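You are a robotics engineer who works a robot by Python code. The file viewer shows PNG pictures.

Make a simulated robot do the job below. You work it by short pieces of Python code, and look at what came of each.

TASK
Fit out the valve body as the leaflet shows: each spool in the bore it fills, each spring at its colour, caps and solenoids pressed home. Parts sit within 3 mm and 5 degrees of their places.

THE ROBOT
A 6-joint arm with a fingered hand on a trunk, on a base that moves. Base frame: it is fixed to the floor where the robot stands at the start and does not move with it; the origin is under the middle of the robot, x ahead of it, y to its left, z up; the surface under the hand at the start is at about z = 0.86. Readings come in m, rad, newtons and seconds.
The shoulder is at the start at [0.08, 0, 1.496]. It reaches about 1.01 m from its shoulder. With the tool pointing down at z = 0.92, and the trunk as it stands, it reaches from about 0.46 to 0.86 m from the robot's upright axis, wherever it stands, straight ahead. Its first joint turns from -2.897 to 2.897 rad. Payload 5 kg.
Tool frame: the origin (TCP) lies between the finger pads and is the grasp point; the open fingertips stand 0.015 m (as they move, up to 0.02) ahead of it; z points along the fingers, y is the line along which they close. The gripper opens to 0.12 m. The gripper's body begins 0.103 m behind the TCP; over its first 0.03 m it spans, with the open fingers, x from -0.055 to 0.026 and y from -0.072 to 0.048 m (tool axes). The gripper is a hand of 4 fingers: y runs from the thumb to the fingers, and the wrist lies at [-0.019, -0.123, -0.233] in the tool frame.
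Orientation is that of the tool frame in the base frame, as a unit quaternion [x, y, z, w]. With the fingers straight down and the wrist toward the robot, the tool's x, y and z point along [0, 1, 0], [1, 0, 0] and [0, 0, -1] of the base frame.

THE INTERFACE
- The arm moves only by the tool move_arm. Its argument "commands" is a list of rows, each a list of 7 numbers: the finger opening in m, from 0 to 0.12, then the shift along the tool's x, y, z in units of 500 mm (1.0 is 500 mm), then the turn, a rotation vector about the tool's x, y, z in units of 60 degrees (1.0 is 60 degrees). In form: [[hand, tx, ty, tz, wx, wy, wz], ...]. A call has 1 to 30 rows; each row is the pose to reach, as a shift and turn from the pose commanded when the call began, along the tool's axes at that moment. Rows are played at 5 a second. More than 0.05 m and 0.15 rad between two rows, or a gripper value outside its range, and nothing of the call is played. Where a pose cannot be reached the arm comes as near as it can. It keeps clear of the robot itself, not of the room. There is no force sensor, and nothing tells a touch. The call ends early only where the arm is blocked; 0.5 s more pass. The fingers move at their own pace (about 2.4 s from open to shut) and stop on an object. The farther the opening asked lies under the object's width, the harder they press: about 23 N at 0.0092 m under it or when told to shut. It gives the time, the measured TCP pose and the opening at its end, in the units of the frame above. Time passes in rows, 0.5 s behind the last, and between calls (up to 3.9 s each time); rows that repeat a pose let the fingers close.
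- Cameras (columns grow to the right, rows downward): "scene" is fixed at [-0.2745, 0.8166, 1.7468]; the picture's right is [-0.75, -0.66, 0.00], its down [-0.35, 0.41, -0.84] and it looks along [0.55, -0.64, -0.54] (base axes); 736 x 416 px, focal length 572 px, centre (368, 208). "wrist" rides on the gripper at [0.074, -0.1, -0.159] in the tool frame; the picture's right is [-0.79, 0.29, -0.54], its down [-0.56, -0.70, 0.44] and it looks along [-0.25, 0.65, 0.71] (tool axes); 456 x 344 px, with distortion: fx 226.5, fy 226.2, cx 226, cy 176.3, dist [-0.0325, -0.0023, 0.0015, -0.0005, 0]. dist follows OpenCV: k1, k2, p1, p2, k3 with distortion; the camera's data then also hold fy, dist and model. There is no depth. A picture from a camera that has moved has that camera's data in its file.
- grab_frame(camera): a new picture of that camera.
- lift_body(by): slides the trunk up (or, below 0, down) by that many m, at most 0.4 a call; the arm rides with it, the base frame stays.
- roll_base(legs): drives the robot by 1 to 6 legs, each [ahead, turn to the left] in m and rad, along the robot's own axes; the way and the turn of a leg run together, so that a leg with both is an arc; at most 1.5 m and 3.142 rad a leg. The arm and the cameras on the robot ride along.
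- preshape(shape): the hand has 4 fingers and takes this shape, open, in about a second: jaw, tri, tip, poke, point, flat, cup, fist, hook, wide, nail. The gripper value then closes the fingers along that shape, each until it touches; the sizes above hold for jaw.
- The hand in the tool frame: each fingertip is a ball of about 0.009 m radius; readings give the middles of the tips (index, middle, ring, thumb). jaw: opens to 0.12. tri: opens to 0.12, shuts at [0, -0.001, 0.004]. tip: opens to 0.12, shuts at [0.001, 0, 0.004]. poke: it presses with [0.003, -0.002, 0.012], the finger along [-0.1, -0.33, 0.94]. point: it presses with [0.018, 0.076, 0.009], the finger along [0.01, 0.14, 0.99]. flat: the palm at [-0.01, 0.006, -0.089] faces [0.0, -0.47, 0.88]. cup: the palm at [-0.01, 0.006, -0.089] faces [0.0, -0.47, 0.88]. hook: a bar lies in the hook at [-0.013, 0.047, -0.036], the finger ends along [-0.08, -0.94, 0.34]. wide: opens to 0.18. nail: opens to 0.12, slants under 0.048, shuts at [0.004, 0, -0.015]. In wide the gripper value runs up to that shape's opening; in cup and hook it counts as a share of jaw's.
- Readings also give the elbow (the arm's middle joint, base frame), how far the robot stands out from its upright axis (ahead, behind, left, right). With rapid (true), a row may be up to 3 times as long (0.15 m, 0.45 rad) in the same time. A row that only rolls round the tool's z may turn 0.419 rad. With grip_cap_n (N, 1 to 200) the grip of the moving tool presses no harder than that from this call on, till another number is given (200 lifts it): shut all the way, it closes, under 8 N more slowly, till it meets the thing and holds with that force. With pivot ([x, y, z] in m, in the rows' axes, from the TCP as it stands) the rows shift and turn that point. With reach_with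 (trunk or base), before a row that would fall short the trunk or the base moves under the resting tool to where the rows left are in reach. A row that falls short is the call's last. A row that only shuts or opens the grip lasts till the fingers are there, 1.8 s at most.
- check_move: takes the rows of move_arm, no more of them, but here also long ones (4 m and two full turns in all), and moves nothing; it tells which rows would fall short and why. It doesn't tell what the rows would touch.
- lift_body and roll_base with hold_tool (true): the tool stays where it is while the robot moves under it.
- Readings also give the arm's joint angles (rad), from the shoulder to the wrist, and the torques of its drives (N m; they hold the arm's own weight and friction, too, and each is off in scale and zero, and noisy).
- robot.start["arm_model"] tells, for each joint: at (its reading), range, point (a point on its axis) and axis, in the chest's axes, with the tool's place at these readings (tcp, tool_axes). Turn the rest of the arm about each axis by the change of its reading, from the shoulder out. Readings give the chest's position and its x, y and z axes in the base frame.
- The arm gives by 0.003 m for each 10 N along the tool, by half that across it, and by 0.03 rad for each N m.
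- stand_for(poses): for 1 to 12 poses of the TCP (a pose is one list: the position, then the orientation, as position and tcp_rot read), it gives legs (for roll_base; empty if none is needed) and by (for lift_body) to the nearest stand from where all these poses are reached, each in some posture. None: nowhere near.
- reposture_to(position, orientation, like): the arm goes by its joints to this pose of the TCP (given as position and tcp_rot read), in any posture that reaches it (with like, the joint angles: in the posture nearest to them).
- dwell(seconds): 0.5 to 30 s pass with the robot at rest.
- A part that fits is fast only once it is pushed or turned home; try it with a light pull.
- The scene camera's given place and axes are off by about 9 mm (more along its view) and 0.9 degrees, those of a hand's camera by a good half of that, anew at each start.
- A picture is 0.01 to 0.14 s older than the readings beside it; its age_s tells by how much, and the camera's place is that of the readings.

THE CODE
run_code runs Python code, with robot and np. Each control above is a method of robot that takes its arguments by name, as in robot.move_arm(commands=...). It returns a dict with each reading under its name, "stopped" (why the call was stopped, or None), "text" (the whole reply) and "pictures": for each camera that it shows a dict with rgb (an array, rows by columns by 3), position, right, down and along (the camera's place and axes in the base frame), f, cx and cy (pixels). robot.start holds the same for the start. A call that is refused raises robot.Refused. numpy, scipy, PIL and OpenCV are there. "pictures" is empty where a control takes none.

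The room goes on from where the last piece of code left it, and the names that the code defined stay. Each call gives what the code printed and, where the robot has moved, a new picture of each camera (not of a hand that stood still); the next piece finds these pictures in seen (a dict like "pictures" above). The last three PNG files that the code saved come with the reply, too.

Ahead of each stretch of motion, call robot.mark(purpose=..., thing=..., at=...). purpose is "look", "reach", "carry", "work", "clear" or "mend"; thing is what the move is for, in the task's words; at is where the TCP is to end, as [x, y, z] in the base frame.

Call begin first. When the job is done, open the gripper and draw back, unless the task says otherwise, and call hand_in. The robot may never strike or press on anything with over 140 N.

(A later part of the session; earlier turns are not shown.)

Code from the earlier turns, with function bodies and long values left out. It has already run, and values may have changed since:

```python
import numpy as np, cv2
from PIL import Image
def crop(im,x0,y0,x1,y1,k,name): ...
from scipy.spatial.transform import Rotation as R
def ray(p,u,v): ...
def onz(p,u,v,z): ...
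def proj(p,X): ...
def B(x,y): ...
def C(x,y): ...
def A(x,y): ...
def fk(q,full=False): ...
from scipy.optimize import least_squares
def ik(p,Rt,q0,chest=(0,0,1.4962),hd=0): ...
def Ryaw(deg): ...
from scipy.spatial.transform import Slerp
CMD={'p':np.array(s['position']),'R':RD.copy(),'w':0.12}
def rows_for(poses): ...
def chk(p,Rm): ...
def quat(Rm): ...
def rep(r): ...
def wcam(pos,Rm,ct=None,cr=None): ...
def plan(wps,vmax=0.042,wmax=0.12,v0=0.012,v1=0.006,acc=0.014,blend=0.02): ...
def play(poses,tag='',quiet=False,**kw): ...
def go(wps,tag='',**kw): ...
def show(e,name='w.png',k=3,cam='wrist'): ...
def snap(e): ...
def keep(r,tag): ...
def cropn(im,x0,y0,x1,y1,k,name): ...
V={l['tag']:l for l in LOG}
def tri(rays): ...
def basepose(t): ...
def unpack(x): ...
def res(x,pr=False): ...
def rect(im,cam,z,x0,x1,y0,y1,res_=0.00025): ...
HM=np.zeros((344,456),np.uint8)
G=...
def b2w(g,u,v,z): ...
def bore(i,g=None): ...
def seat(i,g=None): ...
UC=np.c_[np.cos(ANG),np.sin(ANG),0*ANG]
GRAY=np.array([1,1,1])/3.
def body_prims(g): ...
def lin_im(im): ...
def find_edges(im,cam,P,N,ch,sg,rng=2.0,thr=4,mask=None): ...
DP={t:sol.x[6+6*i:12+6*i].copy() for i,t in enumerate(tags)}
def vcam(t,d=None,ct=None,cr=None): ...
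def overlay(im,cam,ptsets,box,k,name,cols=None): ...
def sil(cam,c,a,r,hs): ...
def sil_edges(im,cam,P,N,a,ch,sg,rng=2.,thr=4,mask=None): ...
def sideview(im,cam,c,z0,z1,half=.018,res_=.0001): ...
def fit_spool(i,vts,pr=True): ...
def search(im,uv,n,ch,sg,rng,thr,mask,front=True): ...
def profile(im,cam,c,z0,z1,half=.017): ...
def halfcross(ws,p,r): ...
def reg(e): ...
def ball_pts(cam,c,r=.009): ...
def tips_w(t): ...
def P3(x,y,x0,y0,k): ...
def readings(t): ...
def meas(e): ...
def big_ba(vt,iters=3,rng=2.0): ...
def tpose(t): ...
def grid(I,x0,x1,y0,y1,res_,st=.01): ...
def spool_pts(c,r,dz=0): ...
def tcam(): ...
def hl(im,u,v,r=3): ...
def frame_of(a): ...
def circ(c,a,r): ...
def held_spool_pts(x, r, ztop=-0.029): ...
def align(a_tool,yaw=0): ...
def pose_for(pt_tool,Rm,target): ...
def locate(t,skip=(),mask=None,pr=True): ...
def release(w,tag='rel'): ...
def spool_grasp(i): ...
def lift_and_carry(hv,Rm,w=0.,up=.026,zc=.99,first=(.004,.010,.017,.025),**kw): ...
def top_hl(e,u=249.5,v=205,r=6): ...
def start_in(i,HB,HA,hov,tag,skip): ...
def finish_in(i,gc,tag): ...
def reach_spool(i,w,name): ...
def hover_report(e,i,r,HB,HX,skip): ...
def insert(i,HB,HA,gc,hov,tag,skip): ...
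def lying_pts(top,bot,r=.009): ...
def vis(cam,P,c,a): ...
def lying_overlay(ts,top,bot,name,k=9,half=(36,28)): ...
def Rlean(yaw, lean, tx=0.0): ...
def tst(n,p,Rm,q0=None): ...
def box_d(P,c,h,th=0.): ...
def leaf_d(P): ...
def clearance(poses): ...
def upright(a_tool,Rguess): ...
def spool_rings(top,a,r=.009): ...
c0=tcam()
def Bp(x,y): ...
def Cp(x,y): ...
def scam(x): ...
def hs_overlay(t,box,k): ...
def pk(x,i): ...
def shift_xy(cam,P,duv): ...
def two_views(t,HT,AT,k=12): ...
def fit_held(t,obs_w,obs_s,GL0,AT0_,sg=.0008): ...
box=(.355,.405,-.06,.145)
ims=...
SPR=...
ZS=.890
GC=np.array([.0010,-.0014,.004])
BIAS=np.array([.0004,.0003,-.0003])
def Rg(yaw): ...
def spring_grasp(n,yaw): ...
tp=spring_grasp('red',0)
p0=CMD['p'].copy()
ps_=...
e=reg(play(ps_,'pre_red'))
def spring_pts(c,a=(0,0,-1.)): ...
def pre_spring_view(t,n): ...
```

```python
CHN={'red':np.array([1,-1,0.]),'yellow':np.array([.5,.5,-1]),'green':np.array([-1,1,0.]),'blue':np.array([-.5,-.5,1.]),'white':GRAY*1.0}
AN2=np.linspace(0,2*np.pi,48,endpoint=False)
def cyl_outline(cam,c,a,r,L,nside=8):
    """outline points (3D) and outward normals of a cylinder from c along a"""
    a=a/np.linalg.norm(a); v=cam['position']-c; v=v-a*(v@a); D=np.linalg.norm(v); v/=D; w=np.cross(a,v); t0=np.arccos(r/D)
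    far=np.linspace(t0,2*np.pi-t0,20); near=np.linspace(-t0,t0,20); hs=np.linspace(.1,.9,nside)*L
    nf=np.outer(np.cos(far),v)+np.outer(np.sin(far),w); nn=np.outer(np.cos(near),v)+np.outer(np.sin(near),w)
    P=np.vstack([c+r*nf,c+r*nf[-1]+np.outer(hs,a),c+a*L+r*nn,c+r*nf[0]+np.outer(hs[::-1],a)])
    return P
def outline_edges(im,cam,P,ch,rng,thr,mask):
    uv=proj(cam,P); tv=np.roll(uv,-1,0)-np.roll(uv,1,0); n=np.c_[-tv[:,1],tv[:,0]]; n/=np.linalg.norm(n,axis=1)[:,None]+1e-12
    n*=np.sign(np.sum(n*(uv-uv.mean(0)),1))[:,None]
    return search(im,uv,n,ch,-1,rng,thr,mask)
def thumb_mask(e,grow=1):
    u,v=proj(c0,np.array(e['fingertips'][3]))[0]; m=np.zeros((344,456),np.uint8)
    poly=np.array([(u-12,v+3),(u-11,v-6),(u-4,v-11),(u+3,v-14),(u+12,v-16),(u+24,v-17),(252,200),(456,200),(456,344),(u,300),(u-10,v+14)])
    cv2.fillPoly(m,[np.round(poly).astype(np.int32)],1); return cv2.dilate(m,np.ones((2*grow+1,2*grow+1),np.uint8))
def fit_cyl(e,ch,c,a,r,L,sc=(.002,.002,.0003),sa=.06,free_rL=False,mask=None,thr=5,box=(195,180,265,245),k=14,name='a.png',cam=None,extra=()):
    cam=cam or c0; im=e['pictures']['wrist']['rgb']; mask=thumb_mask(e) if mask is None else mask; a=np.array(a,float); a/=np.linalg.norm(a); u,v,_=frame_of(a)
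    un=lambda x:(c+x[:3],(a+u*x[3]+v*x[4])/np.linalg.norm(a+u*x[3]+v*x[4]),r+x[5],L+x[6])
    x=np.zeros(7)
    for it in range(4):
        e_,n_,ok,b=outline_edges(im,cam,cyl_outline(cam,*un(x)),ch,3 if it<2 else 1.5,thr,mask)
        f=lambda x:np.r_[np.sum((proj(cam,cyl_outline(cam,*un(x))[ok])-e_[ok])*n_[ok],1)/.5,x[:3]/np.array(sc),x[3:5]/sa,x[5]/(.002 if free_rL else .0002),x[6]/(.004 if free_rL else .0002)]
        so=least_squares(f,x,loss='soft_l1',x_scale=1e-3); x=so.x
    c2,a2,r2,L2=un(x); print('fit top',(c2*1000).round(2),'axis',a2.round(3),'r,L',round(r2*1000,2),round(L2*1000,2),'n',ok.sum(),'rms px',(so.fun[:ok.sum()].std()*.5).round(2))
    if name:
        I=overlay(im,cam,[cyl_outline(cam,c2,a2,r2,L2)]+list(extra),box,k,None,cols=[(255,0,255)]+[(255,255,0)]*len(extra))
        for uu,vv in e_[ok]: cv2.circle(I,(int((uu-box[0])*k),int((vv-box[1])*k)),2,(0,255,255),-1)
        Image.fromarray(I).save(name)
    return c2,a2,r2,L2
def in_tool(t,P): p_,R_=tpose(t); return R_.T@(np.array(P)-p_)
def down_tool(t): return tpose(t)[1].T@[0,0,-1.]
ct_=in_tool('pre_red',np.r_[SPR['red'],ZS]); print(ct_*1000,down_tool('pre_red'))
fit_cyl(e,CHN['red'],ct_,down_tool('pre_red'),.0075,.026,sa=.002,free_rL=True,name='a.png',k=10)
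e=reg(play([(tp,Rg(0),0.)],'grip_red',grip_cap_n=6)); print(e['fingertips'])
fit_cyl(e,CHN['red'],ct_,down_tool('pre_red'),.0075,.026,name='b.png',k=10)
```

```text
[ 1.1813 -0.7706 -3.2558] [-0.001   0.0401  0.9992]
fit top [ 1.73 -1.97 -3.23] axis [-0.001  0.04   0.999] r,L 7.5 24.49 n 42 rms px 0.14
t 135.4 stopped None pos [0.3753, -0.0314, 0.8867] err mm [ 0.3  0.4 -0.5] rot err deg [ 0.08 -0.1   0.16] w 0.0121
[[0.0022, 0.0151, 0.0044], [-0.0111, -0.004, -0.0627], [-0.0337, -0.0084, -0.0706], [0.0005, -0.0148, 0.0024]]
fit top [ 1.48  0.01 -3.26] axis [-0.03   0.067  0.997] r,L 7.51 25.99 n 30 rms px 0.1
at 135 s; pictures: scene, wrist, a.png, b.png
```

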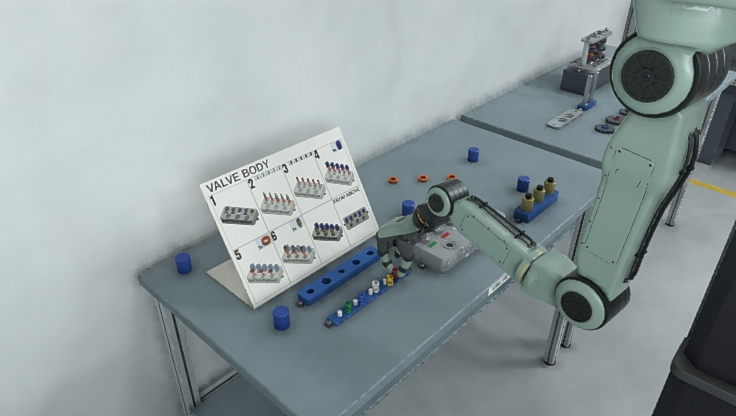

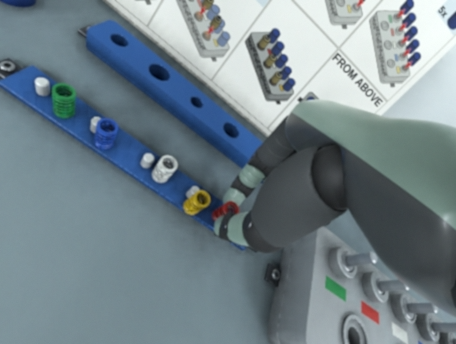

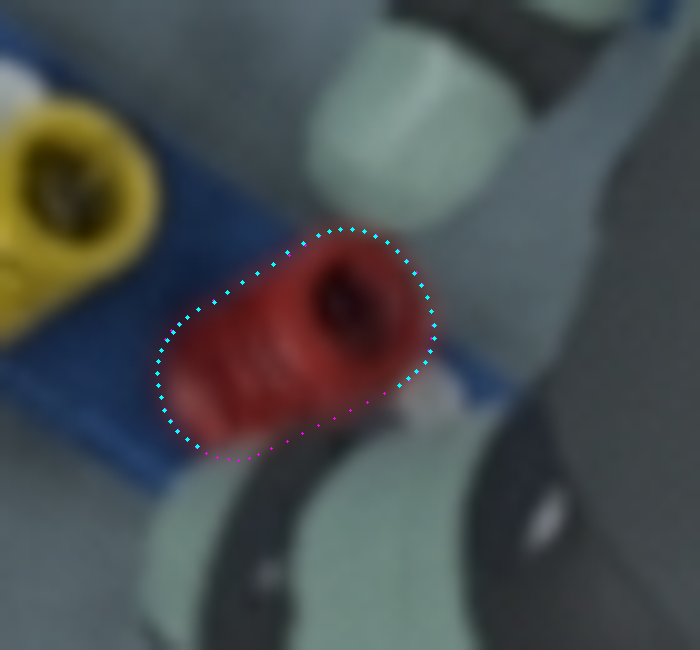

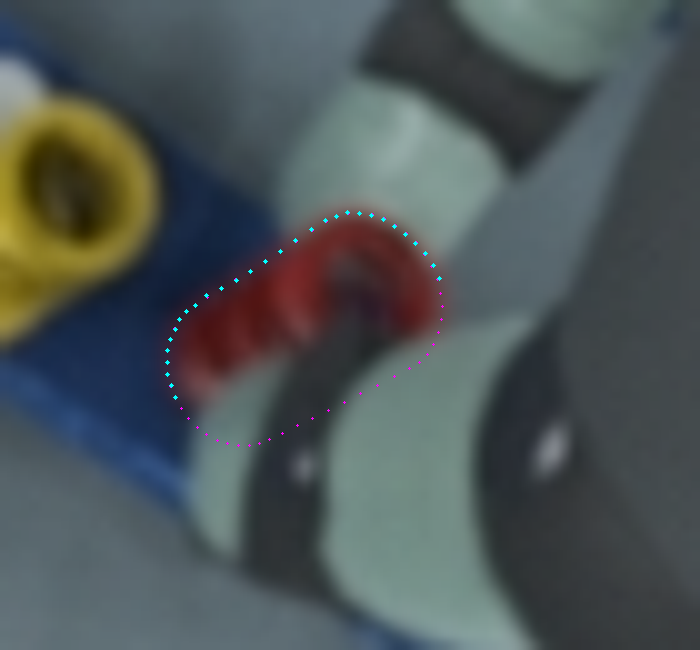

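```python
SKS=('in0','in1','in2','in3','in4')
obs=[]
for t,ii in[('hov1',[1,2]),('ins1b',[1,2]),('hov2',[1,4]),('hov3',[4]),('hov5b',[1,2,3]),('preE2',[1,2])]:
    if t in('preE2',): locate(t,skip=SKS,mask=HM)
    for i in ii:
        sc=[]
        for z in np.arange(.938,.949,.0005):
            e_,n_,ok,b=find_edges(V[t]['pictures']['wrist']['rgb'],vcam(t),bore(i)*[1,1,0]+[0,0,z]+UC*.0048,UC,GRAY,-1,.6,-99,None)
            sc.append(np.sum(np.clip(b,0,25)))
        print(t,i,np.arange(.938,.949,.0005)[np.argmax(sc)].round(4),end='; ')
overlay(V['preE2']['pictures']['wrist']['rgb'],vcam('preE2'),[bore(i)+[0,0,.026]+UC*.005 for i in range(5)]+[bore(i)+UC*.005 for i in range(5)]+[bore(i)+UC*G['rb'] for i in range(5)],(100,100,240,260),7,'a.png');
```

```text
hov1 1 0.9425; hov1 2 0.943; ins1b 1 0.9435; ins1b 2 0.9435; hov2 1 0.9425; hov2 4 0.9435; hov3 4 0.9435; hov5b 1 0.9415; hov5b 2 0.941; hov5b 3 0.9425; located preE2 dp [-0.99  0.77  0.91] rot [-0.14  0.06  0.24] vs reading [-0.91 -1.1  -0.28] [-0.06 -0.03 -0.05] 244 0.3
preE2 1 0.9435; preE2 2 0.9425;
at 135 s; pictures: a.png
```

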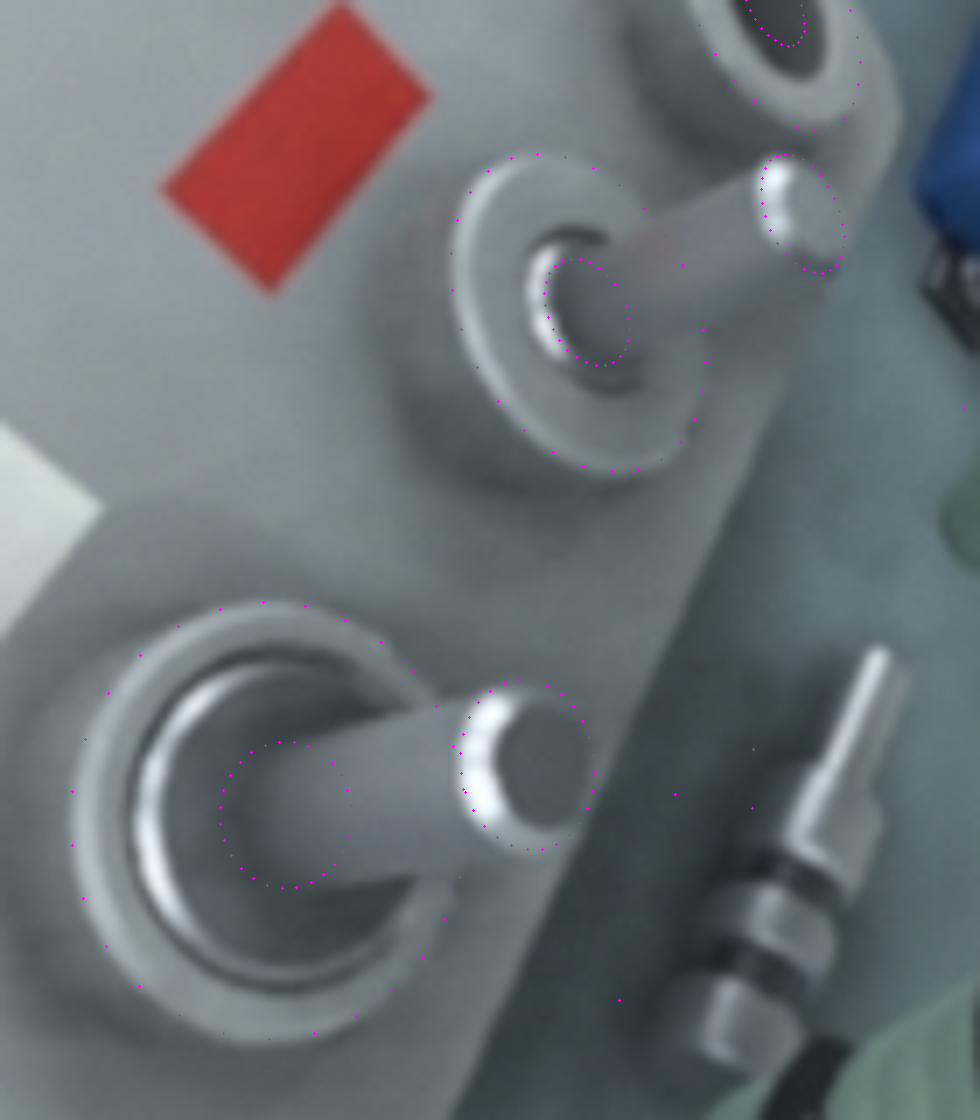

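```python
ZST=.9438; LS=.025
IDX={'green':0,'red':1,'white':2,'blue':3,'yellow':4}
def stemtop(i): return bore(i)*[1,1,0]+[0,0,ZST]
HELD={}
def spring_to_hover(n,c,a,yaw=0):
    i=IDX[n]; Rm=align(a,yaw); hb=c+a*LS
    hv=pose_for(hb,Rm,stemtop(i)+[0,0,.004])-BIAS
    robot.mark(purpose='carry',thing=n+' spring to the '+n+' mark',at=(hv-[0,0,.029]).tolist())
    e=reg(play(lift_and_carry(hv,Rm,zc=.988,first=(.005,.014)),'hov_'+n))
    return spring_check(n,e,c,a)
def spring_check(n,e,c,a):
    i=IDX[n]; t=e['tag']; print(e['fingertips'])
    p_,R_=locate(t,skip=SKS+('out%d'%i,)+tuple('out%d'%j for j in range(i+1,5)))
    ex=[(P-p_)@R_ for P in(stemtop(i)+UC*.005,bore(i)+UC*G['rb'])]
    c2,a2,_,_=fit_cyl(e,CHN[n],c,a,.0075,LS,sc=(.001,.0015,.0003),sa=.04,box=(190,185,260,245),k=13,extra=ex)
    print('bottom - stem top',((p_+R_@(c2+a2*LS)-stemtop(i))*1000).round(2),'tilt',(R_@a2).round(3))
    HELD.update(c=c2,a=a2); return e
c,a,_,_=fit_cyl(V['grip_red'],CHN['red'],np.array([.0013,-.0004,-.0027]),np.array([0,.055,1]),.0075,LS,sc=(.001,.0015,.0003),sa=.04,name=None)
e=spring_to_hover('red',c,a)
cropn(e['pictures']['scene']['rgb'],410,185,470,245,12,'b.png')
```

```text
fit top [ 1.16  0.42 -2.74] axis [-0.014  0.043  0.999] r,L 7.57 25.01 n 30 rms px 0.1
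t 138.4 stopped None pos [0.3792, -0.2078, 0.9702] err mm [ 1.5  1.  -0.2] rot err deg [-0.05 -0.1   0.32] w 0.012
[[0.0022, 0.0151, 0.0044], [-0.0109, -0.0024, -0.0696], [-0.0328, -0.0056, -0.0781], [0.0005, -0.0148, 0.0024]]
located hov_red dp [ 0.53  0.5  -0.5 ] rot [ 0.03 -0.15  0.24] vs reading [-0.   -0.32 -0.49] [ 0.04 -0.01 -0.03] 278 0.2
fit top [ 1.49  0.57 -2.73] axis [-0.037  0.037  0.999] r,L 7.53 25.0 n 31 rms px 0.1
bottom - stem top [ 0.18 -0.04  3.8 ] tilt [-0.003 -0.023 -1.   ]
at 138 s; pictures: scene, wrist, a.png, b.png
```

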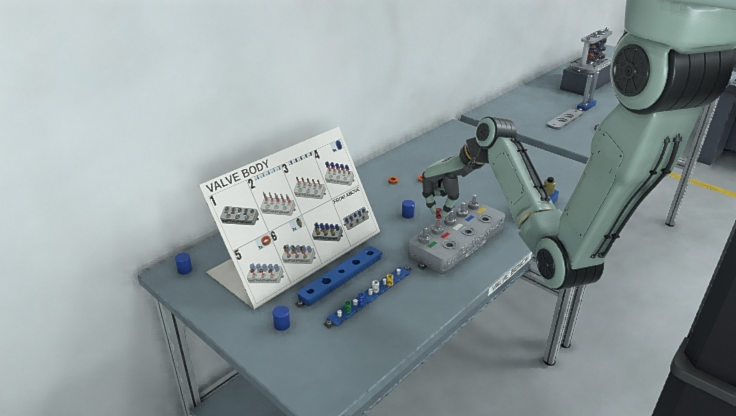

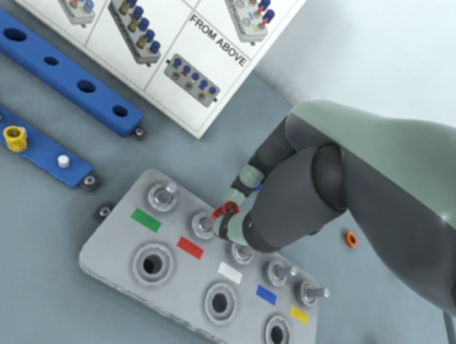

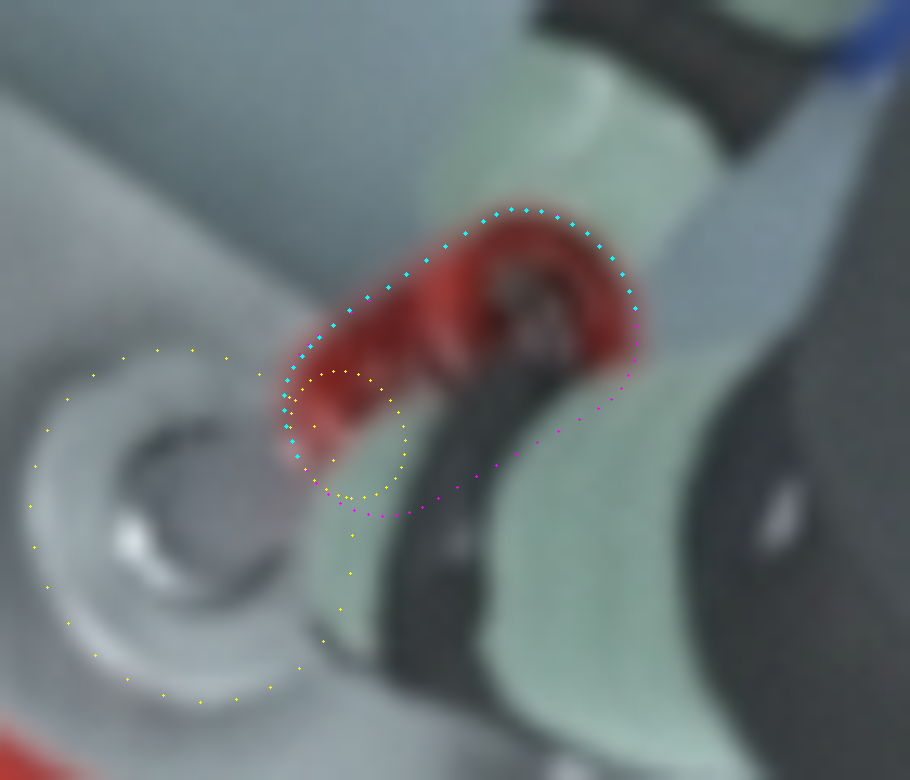

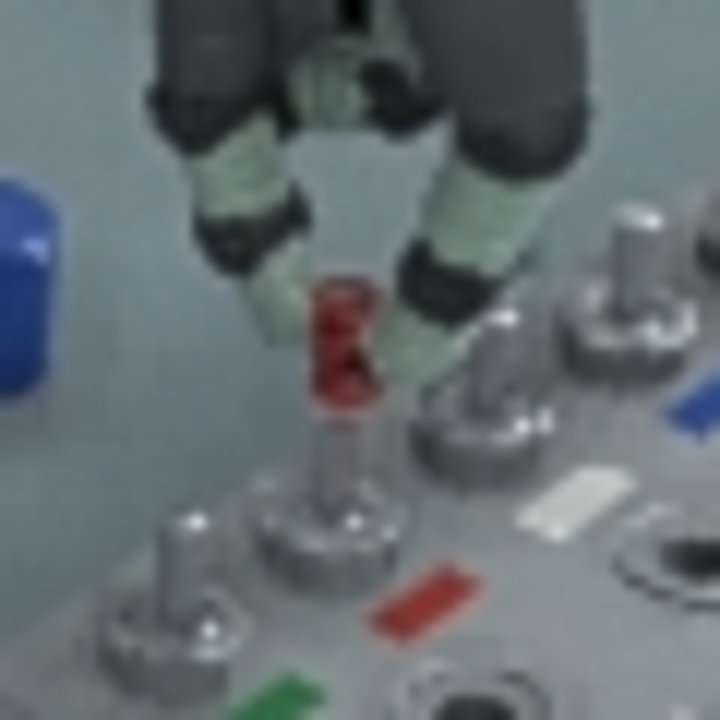

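```python
def spring_on(n):
    i=IDX[n]; c,a=HELD['c'],HELD['a']; hov='hov_'+n
    yaw=HELD.get('yaw',0); Rm=align(a,yaw); off=DP[hov][:3]*[1,1,0]; t0=pose_for(c+a*LS,Rm,stemtop(i))-off
    e=reg(play([(t0+[0,0,dz],Rm,0.) for dz in(.0028,.001,-.0008,-.003,-.0055)],'on_'+n))
    p_,R_=locate(e['tag'],skip=SKS+tuple('out%d'%j for j in range(i,5)))
    c2,a2,_,_=fit_cyl(e,CHN[n],c,a,.0075,LS,sc=(.0006,.001,.003),sa=.04,box=(190,185,260,245),k=9,name='a.png')
    print('shift',((c2-c)*1000).round(2),(a2-a).round(3),V[hov]['joint torques'],e['joint torques'])
    if (c2-c)[2]>-.0015 and np.abs(a2-a).max()<.08 and DP[e['tag']][2]<.0014:
        t1=pose_for(c+a*LS,Rm,stemtop(i))-DP[e['tag']][:3]*[1,1,0]*.5-off*.5
        e=reg(play([(t1+[0,0,dz],Rm,0.) for dz in(-.009,-.014,-.019,-.023,-.025)],'down_'+n))
        c3,a3,_,_=fit_cyl(e,CHN[n],c,a,.0075,LS,sc=(.0006,.001,.003),sa=.04,box=(190,185,260,245),k=9,name='b.png')
        print('shift',((c3-c)*1000).round(2),(a3-a).round(3),e['joint torques']); return True
    return False
print(spring_on('red'))
```

```text
t 139.7 stopped None pos [0.3775, -0.2094, 0.961] err mm [ 0.1 -0.1  0.5] rot err deg [-0.08 -0.08  0.24] w 0.012
located on_red dp [ 0.12 -0.31  0.55] rot [ 0.03 -0.07  0.2 ] vs reading [ 0.66 -0.01  0.18] [ 0.02  0.   -0.01] 277 0.22
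fit top [ 1.46  0.6  -2.67] axis [-0.039  0.062  0.997] r,L 7.5 24.98 n 30 rms px 0.11
shift [-0.02  0.04  0.06] [-0.003  0.026 -0.001] [-2.09, 15.88, 0.1, 10.63, 0.96, 1.07, -0.32] [-0.97, 15.36, -0.1, 10.13, 1.01, 0.86, -0.42]
t 141.3 stopped None pos [0.378, -0.2075, 0.9414] err mm [0.4 1.4 0.4] rot err deg [-0.08 -0.08  0.24] w 0.012
fit top [ 1.42  0.82 -2.96] axis [-0.075  0.081  0.994] r,L 7.41 24.96 n 30 rms px 0.18
shift [-0.07  0.25 -0.23] [-0.038  0.045 -0.005] [-2.1, 14.63, 0.04, 10.37, 1.12, 0.57, -0.32]
True
at 141 s; pictures: scene, wrist, a.png, b.png
```

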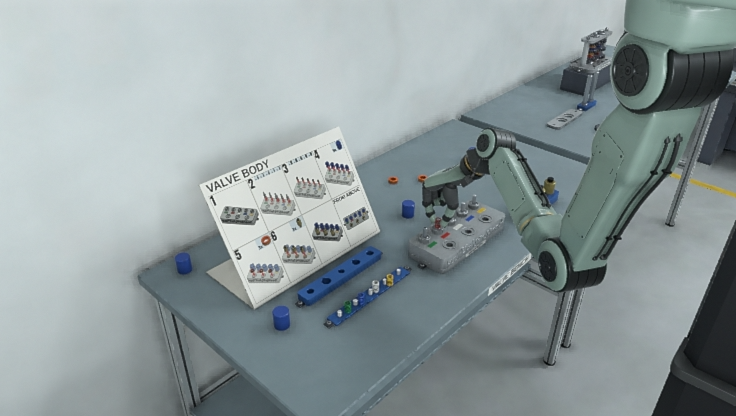

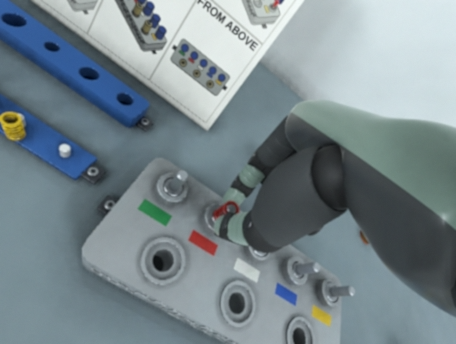

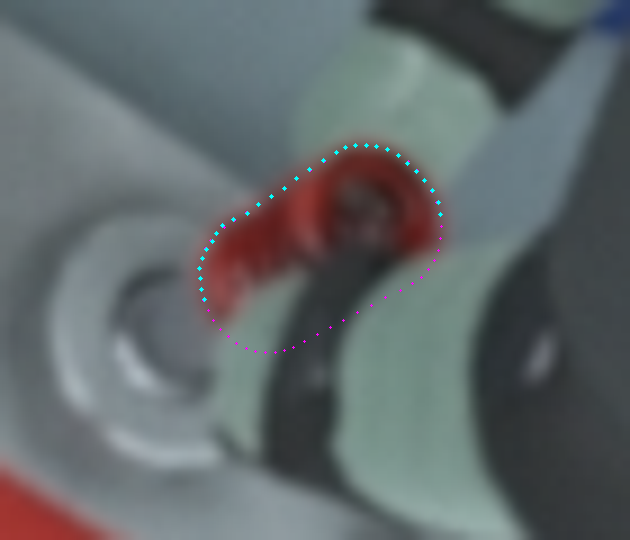

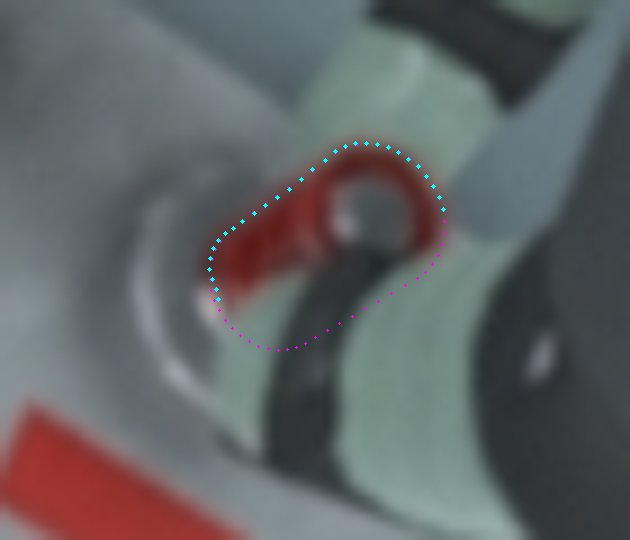

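```python
ZS=.8893; GC=np.array([.0012,-.0007,.004])
def reach_spring(n,yaw,prev):
    robot.mark(purpose='clear',thing=prev+' spring',at=(CMD['p']+[0,0,.035]).tolist())
    e=reg(release(.028,'rel_'+prev))
    cropn(e['pictures']['wrist']['rgb'],190,185,260,245,8,'c.png')
    tp=spring_grasp(n,yaw); p0=CMD['p'].copy()
    robot.mark(purpose='reach',thing=n+' spring',at=tp.tolist())
    Rm=Rg(yaw); Rmid=Slerp([0,1],R.from_matrix([CMD['R'],Rm]))(.75).as_matrix()
    e=reg(go([(p0+[0,0,.036],CMD['R'],.028),(np.r_[tp[0],tp[1]-.05,.972],Rmid,.028),(tp+[0,0,.042],Rm,.028),(tp,Rm,.028)],'pre_'+n,blend=.018))
    t=e['tag']; DP[t]=meas(e)[0]; ct_=in_tool(t,np.r_[SPR[n],ZS]); print('predicted top in tool',(ct_*1000).round(2))
    c,a,_,_=fit_cyl(e,CHN[n],ct_,down_tool(t),.0075,LS,sa=.003,name='a.png',k=11)
    dx=c+a*.007-GC; dx[2]=0; print('offset from grip centre',(dx*1000).round(2))
    HELD.update(c=c,a=a,yaw=yaw,dx=dx); return e
e=reach_spring('yellow',-30,'red')
```

```text
t 145.4 stopped None pos [0.3663, -0.0023, 0.8871] err mm [-1.7  1.3  0.5] rot err deg [-0.04  0.24  0.16] w 0.0276
predicted top in tool [ 2.32  1.58 -2.81]
fit top [ 1.2   1.47 -2.79] axis [0.    0.042 0.999] r,L 7.26 24.96 n 46 rms px 0.27
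offset from grip centre [-0.    2.46  0.  ]
at 145 s; pictures: scene, wrist, c.png, a.png
```

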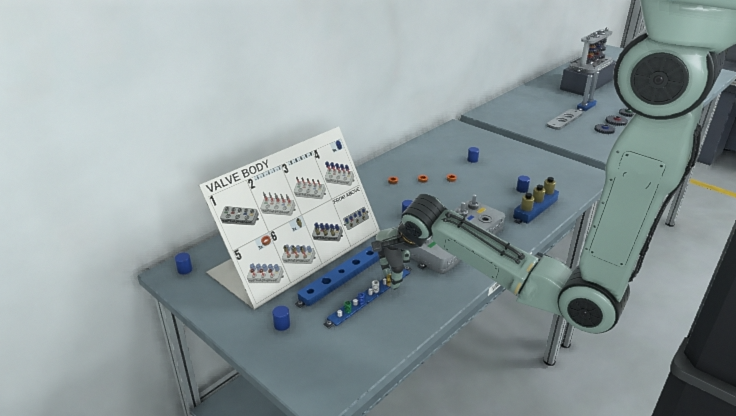

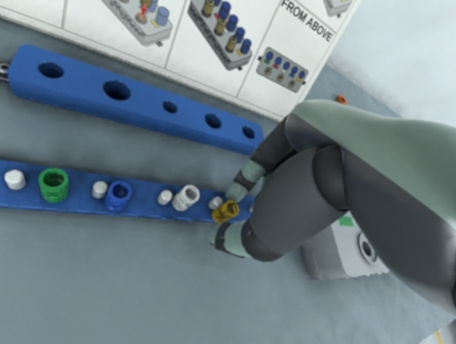

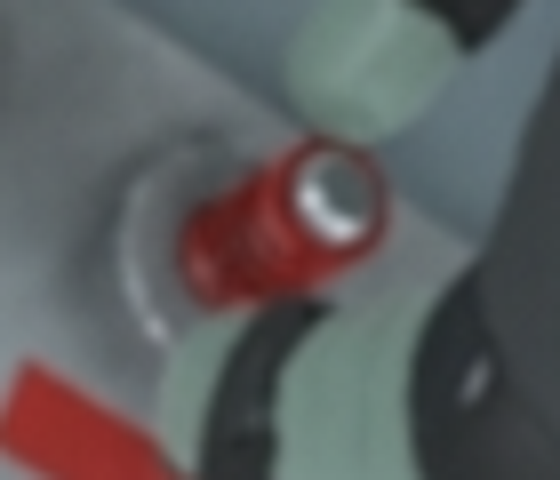

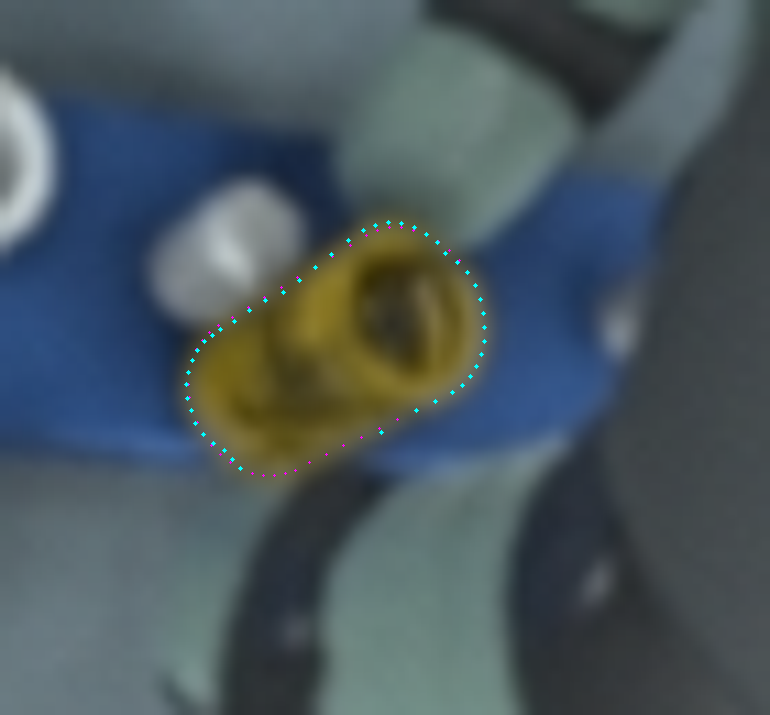

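```python
def grip_spring(n,gain=.8):
    dx=HELD['dx']; t2=CMD['p']+CMD['R']@dx*gain; Rm=CMD['R']
    rows=[(t2,Rm,.024)] if np.linalg.norm(dx)>.0007 else []
    e=reg(play(rows+[(t2 if rows else CMD['p'],Rm,0.)],'grip_'+n,grip_cap_n=6)); ft=np.array(e['fingertips'])[[0,3]]; print(ft.tolist())
    c0_=np.r_[ft.mean(0)[:2]*.5+GC[:2]*.5,HELD['c'][2]]
    c,a,_,_=fit_cyl(e,CHN[n],c0_,np.array([0,.05,1]),.0075,LS,sc=(.001,.0015,.0003),sa=.04,name='c.png',k=8)
    return (.008<e['width']<.016 and abs(a[0])<.12 and abs(a[1]-.05)<.1),c,a
ok,c,a=grip_spring('yellow')
if ok: e=spring_to_hover('yellow',c,a,-30)
```

```text
t 146.9 stopped None pos [0.369, -0.0045, 0.8876] err mm [-0.7  0.1  1.1] rot err deg [-0.08  0.08  0.26] w 0.0144
[[0.0018, 0.0129, 0.0043], [0.001, -0.0176, 0.0027]]
fit top [ 1.5  -1.52 -2.79] axis [-0.039  0.012  0.999] r,L 7.56 25.02 n 29 rms px 0.21
t 150.7 stopped None pos [0.3731, -0.3701, 0.9699] err mm [ 0.7  0.7 -0.3] rot err deg [0.05 0.17 0.42] w 0.0137
[[0.0018, 0.0126, 0.0057], [-0.0109, -0.0036, -0.0694], [-0.0335, -0.0059, -0.0776], [0.0003, -0.016, 0.0025]]
located hov_yellow dp [-0.5   0.82  0.17] rot [0.08 0.18 0.35] vs reading [-0.66  0.81  0.12] [ 0.06  0.02 -0.08] 256 0.26
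fit top [ 1.97 -1.01 -2.79] axis [-0.047  0.003  0.999] r,L 7.53 25.0 n 32 rms px 0.13
bottom - stem top [-0.6   0.63  4.49] tilt [-0.014 -0.001 -1.   ]
at 151 s; pictures: scene, wrist, c.png, a.png
```

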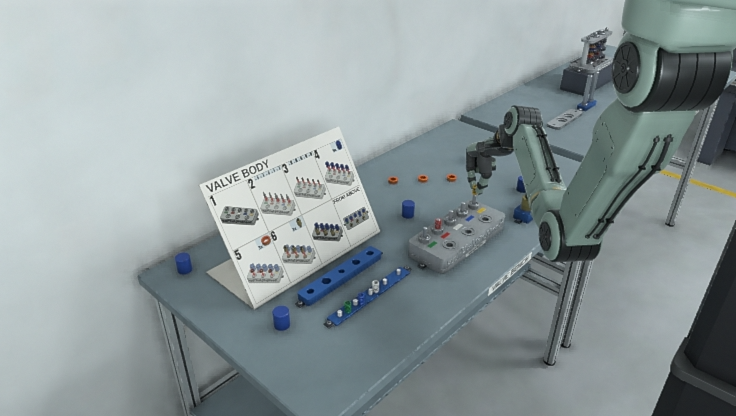

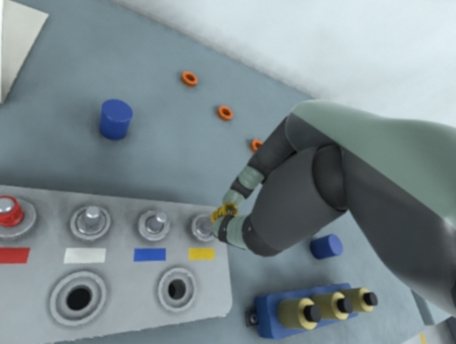

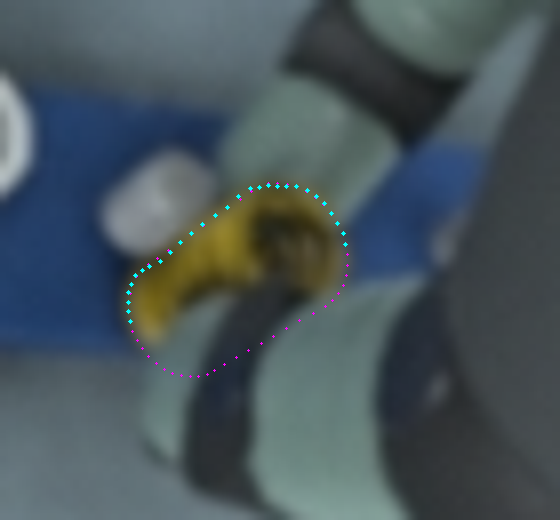

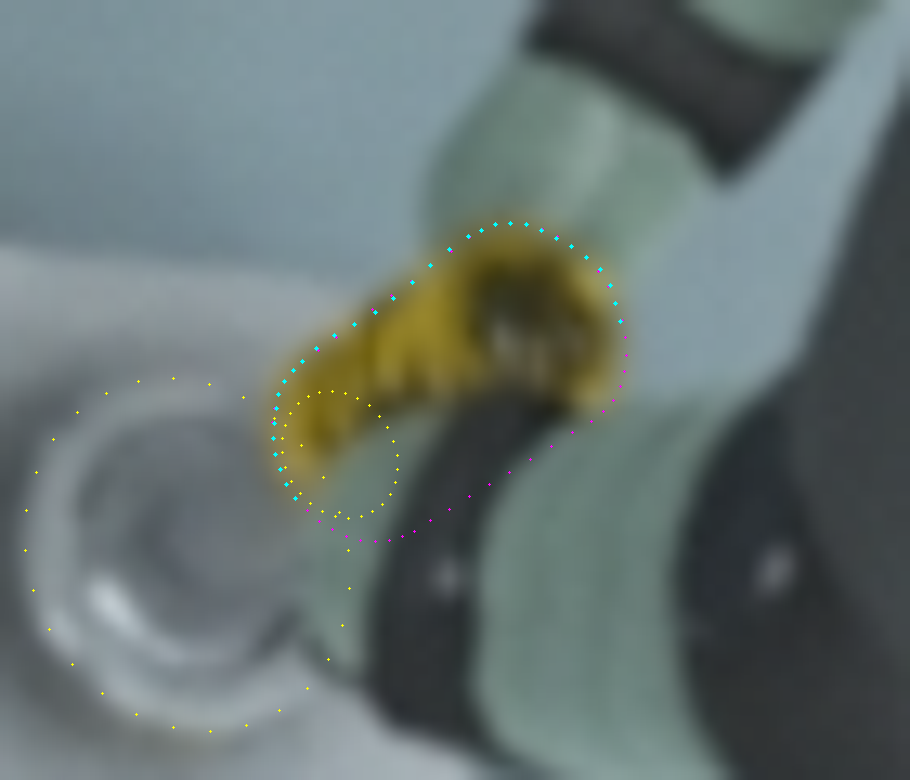

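```python
print(spring_on('yellow'))
```

```text
t 152.2 stopped None pos [0.3737, -0.3706, 0.9603] err mm [ 1.1  0.9 -0.1] rot err deg [-0.16 -0.01  0.41] w 0.0137
located on_yellow dp [0.1  0.61 0.13] rot [-0.16  0.01  0.33] vs reading [-0.11 -0.4   0.02] [-0.01  0.01 -0.02] 249 0.24
fit top [ 2.07 -0.82 -2.75] axis [-0.065 -0.005  0.998] r,L 7.5 25.0 n 31 rms px 0.15
shift [0.11 0.2  0.05] [-0.018 -0.008 -0.001] [-1.89, 20.09, -0.13, 10.66, 0.72, 1.31, -0.33] [-1.51, 18.92, -0.03, 10.66, 0.8, 1.26, -0.4]
t 153.5 stopped None pos [0.3727, -0.3719, 0.942] err mm [ 0.4 -0.5  1.1] rot err deg [-0.16 -0.01  0.41] w 0.0137
fit top [ 2.08 -0.91 -2.81] axis [-0.045  0.005  0.999] r,L 7.55 25.0 n 32 rms px 0.16
shift [ 0.11  0.1  -0.01] [0.003 0.002 0.   ] [-1.5, 18.62, -0.07, 11.01, 0.82, 1.28, -0.38]
True
at 154 s; pictures: scene, wrist, a.png, b.png
```

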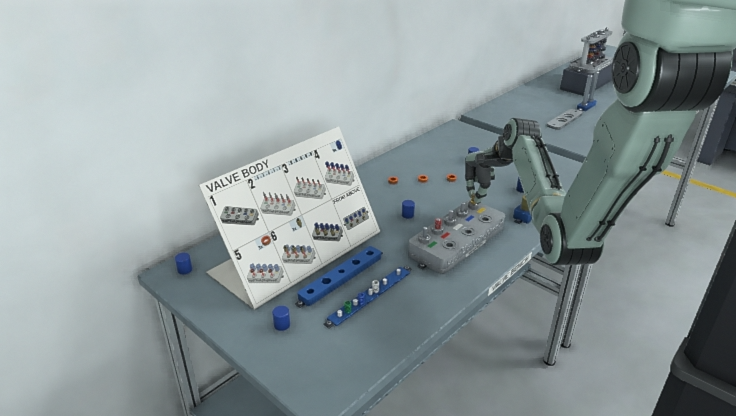

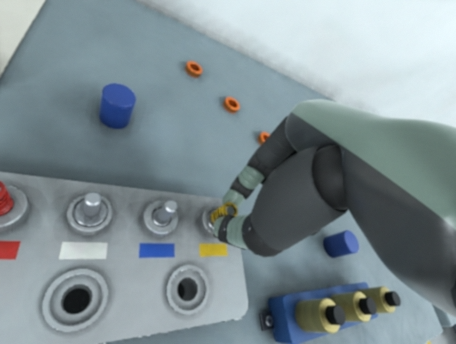

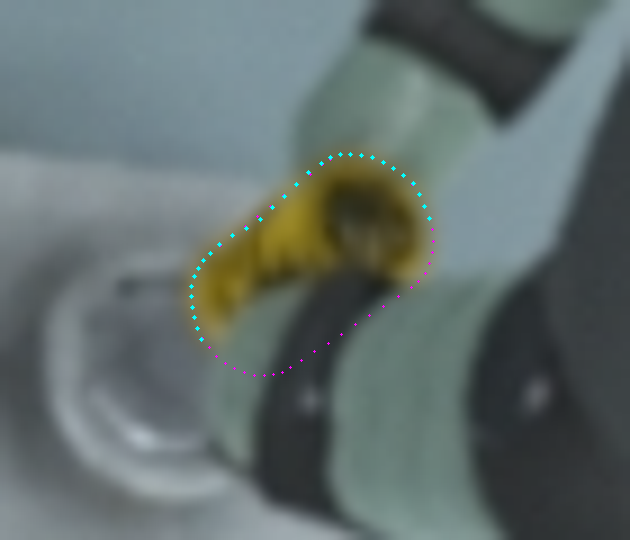

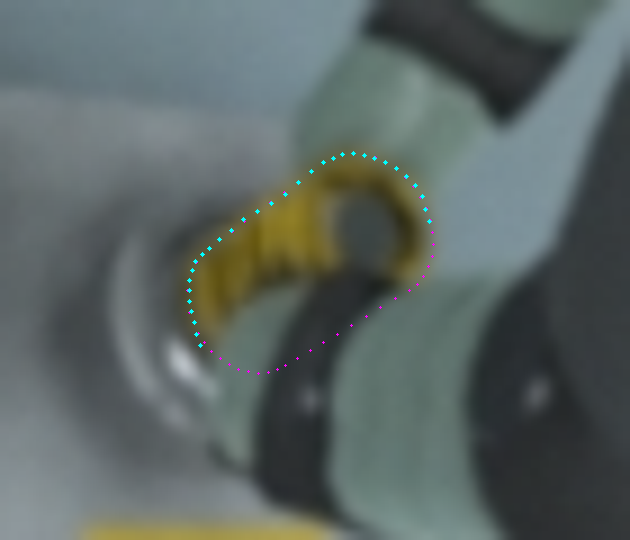

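```python
GC=np.array([.0013,-.001,.004]); BIAS=np.array([-.0002,.0005,0])
CHN['white']=np.array([1.,0,0])
e=reach_spring('white',0,'yellow')
```

```text
t 158.6 stopped None pos [0.3801, 0.0387, 0.8866] err mm [-0.5  3.3  0.3] rot err deg [ 0.16  0.14 -0.  ] w 0.0266
predicted top in tool [-1.41 -0.83 -2.94]
fit top [-0.9  -0.53 -2.9 ] axis [-0.002  0.043  0.999] r,L 7.57 24.87 n 41 rms px 0.25
offset from grip centre [-2.21  0.77  0.  ]
at 159 s; pictures: scene, wrist, c.png, a.png
```

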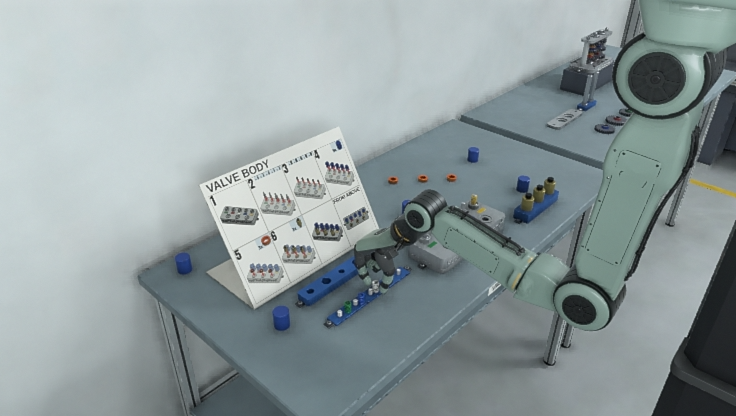

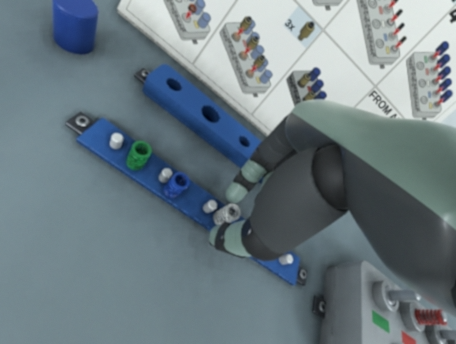

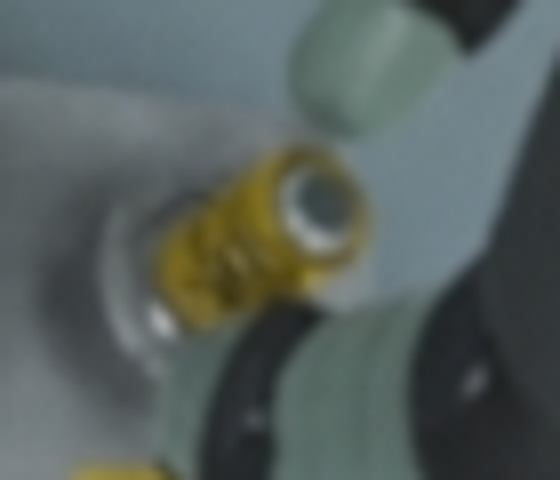

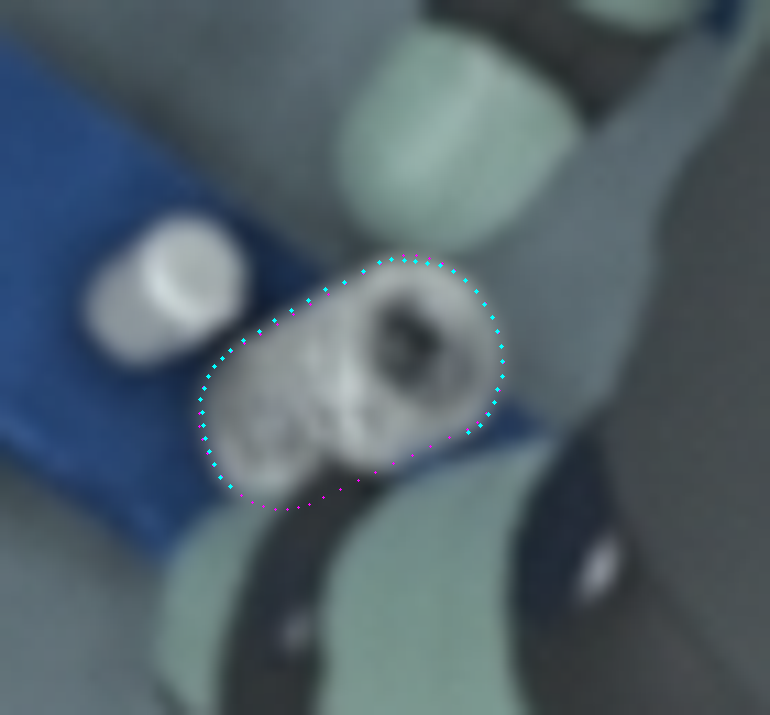

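```python
import inspect
ok,c,a=grip_spring('white'); print(ok)
```

```text
t 160.1 stopped None pos [0.3803, 0.0343, 0.8858] err mm [-0.9  0.7 -0.4] rot err deg [ 0.16  0.14 -0.  ] w 0.0128
[[0.0016, 0.0147, 0.0043], [0.0004, -0.0156, 0.0029]]
fit top [ 3.05  1.56 -2.92] axis [-0.016  0.01   1.   ] r,L 7.64 25.02 n 25 rms px 0.19
True
at 160 s; pictures: scene, wrist, c.png
```

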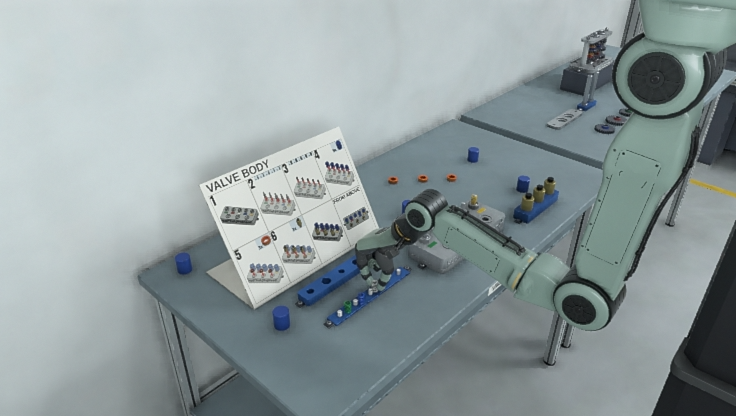

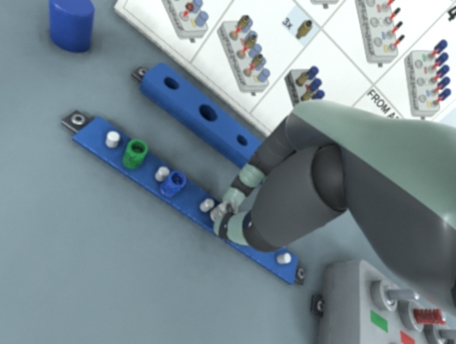

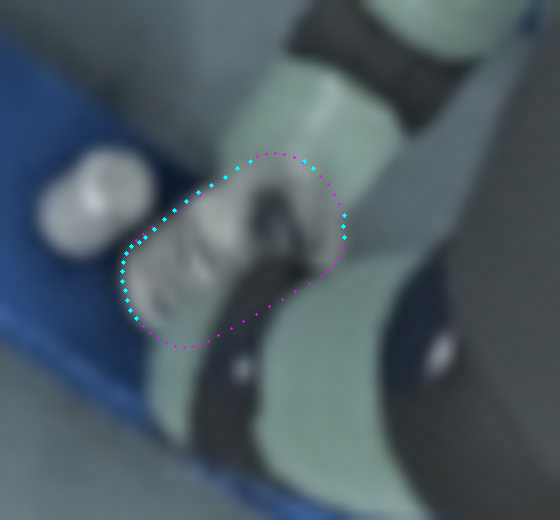

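```python
print(CHN)
e=V['grip_white']; im=e['pictures']['wrist']['rgb'].astype(float)
box=(195,180,265,245)
def showch(im,w,box,k=10,gain=4,off=128):
    g=(im[box[1]:box[3],box[0]:box[2]]@np.array(w))*gain+off
    return cv2.resize(np.clip(g,0,255).astype(np.uint8),None,fx=k,fy=k,interpolation=cv2.INTER_CUBIC)
A=showch(im,[1,-1,0],box,8,5,200); B=showch(im,[1,0,0],box,8,1.5,0)
Image.fromarray(np.hstack([A,B])).save('a.png')
ims=[]
for t in ['grip_red','grip_yellow','grip_white']:
    i_=V[t]['pictures']['wrist']['rgb'][box[1]:box[3],box[0]:box[2]]
    ims.append(cv2.resize(i_,None,fx=7,fy=7,interpolation=cv2.INTER_CUBIC))
    print(t,V[t]['fingertips'],V[t]['width'])
Image.fromarray(np.hstack(ims)).save('b.png')
```

```text
{'red': array([ 1., -1.,  0.]), 'yellow': array([ 0.5,  0.5, -1. ]), 'green': array([-1.,  1.,  0.]), 'blue': array([-0.5, -0.5,  1. ]), 'white': array([1., 0., 0.])}
grip_red [[0.0022, 0.0151, 0.0044], [-0.0111, -0.004, -0.0627], [-0.0337, -0.0084, -0.0706], [0.0005, -0.0148, 0.0024]] 0.0121
grip_yellow [[0.0018, 0.0129, 0.0043], [-0.0102, -0.0049, -0.0583], [-0.0327, -0.0075, -0.0683], [0.001, -0.0176, 0.0027]] 0.0144
grip_white [[0.0016, 0.0147, 0.0043], [-0.011, -0.0043, -0.0585], [-0.0331, -0.0084, -0.0677], [0.0004, -0.0156, 0.0029]] 0.0128
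at 160 s; pictures: a.png, b.png
```

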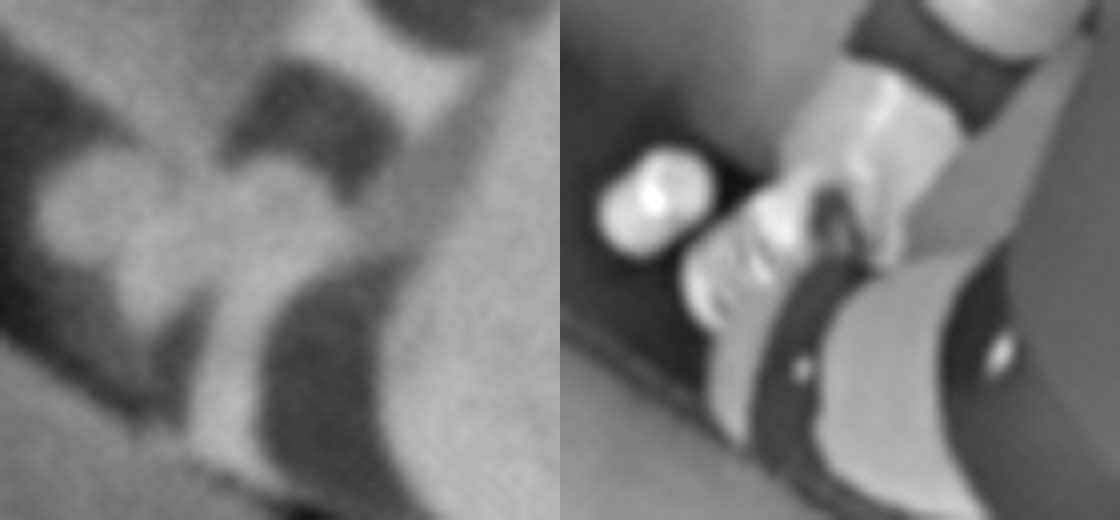

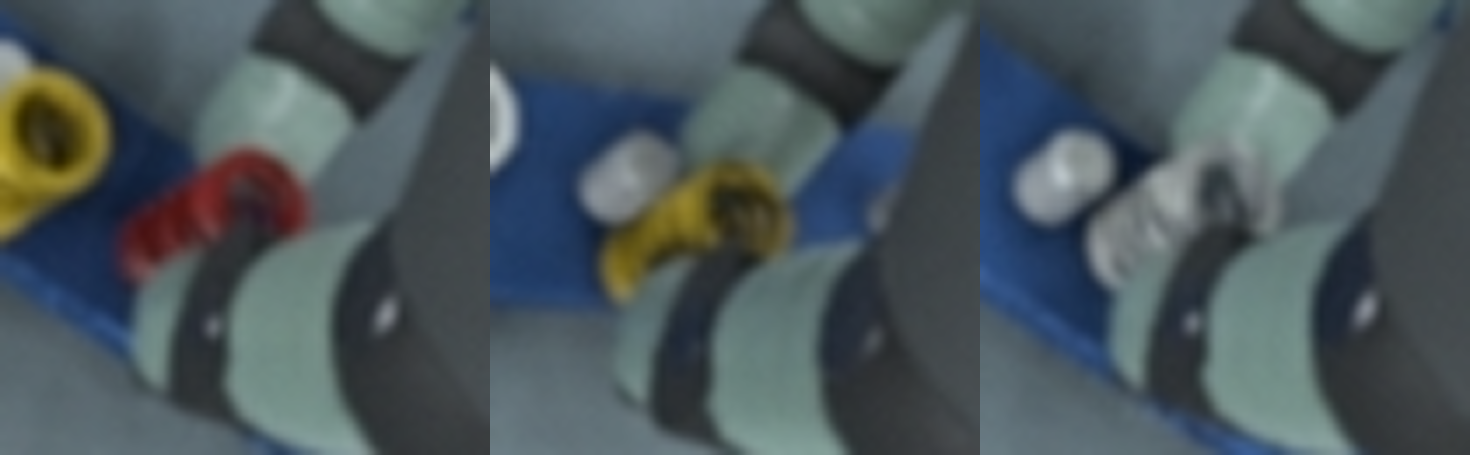

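```python
for t,n in [('grip_red','red'),('grip_yellow','yellow')]:
    e=V[t]; ft=np.array(e['fingertips'])[[0,3]]
    fit_cyl(e,CHN[n],np.r_[ft.mean(0)[:2]*.5+GC[:2]*.5,-.003],np.array([0,.05,1]),.0075,LS,sc=(.001,.0015,.0003),sa=.04,name=None)
e=V['grip_white']; ft=np.array(e['fingertips'])[[0,3]]
for ch in ([1,0,0],[1.3,-1,0],[1.6,-1,0],[1,-.5,-.3]):
    c,a,_,_=fit_cyl(e,np.array(ch,float),np.r_[ft.mean(0)[:2]*.5+GC[:2]*.5,-.003],np.array([0,.05,1]),.0075,LS,sc=(.001,.0015,.0003),sa=.04,name='a.png' if ch[0]==1.3 else None,k=8,thr=3)
    print(((c+a*LS)*1000).round(2))
```

```text
fit top [ 1.28  0.23 -3.03] axis [-0.014  0.042  0.999] r,L 7.56 25.0 n 30 rms px 0.1
fit top [ 1.6  -1.68 -3.  ] axis [-0.04   0.013  0.999] r,L 7.56 25.02 n 29 rms px 0.21
fit top [ 3.14  1.27 -3.02] axis [-0.019  0.02   1.   ] r,L 7.64 25.02 n 27 rms px 0.25
[ 2.68  1.77 21.97]
fit top [ 3.26  1.17 -3.01] axis [-0.02   0.019  1.   ] r,L 7.67 25.01 n 34 rms px 0.35
[ 2.75  1.65 21.98]
fit top [ 3.15  1.29 -3.02] axis [-0.017  0.017  1.   ] r,L 7.66 25.02 n 33 rms px 0.35
[ 2.72  1.71 21.97]
fit top [ 3.17  1.27 -3.02] axis [-0.017  0.013  1.   ] r,L 7.71 25.02 n 33 rms px 0.27
[ 2.73  1.59 21.97]
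at 160 s; pictures: a.png
```

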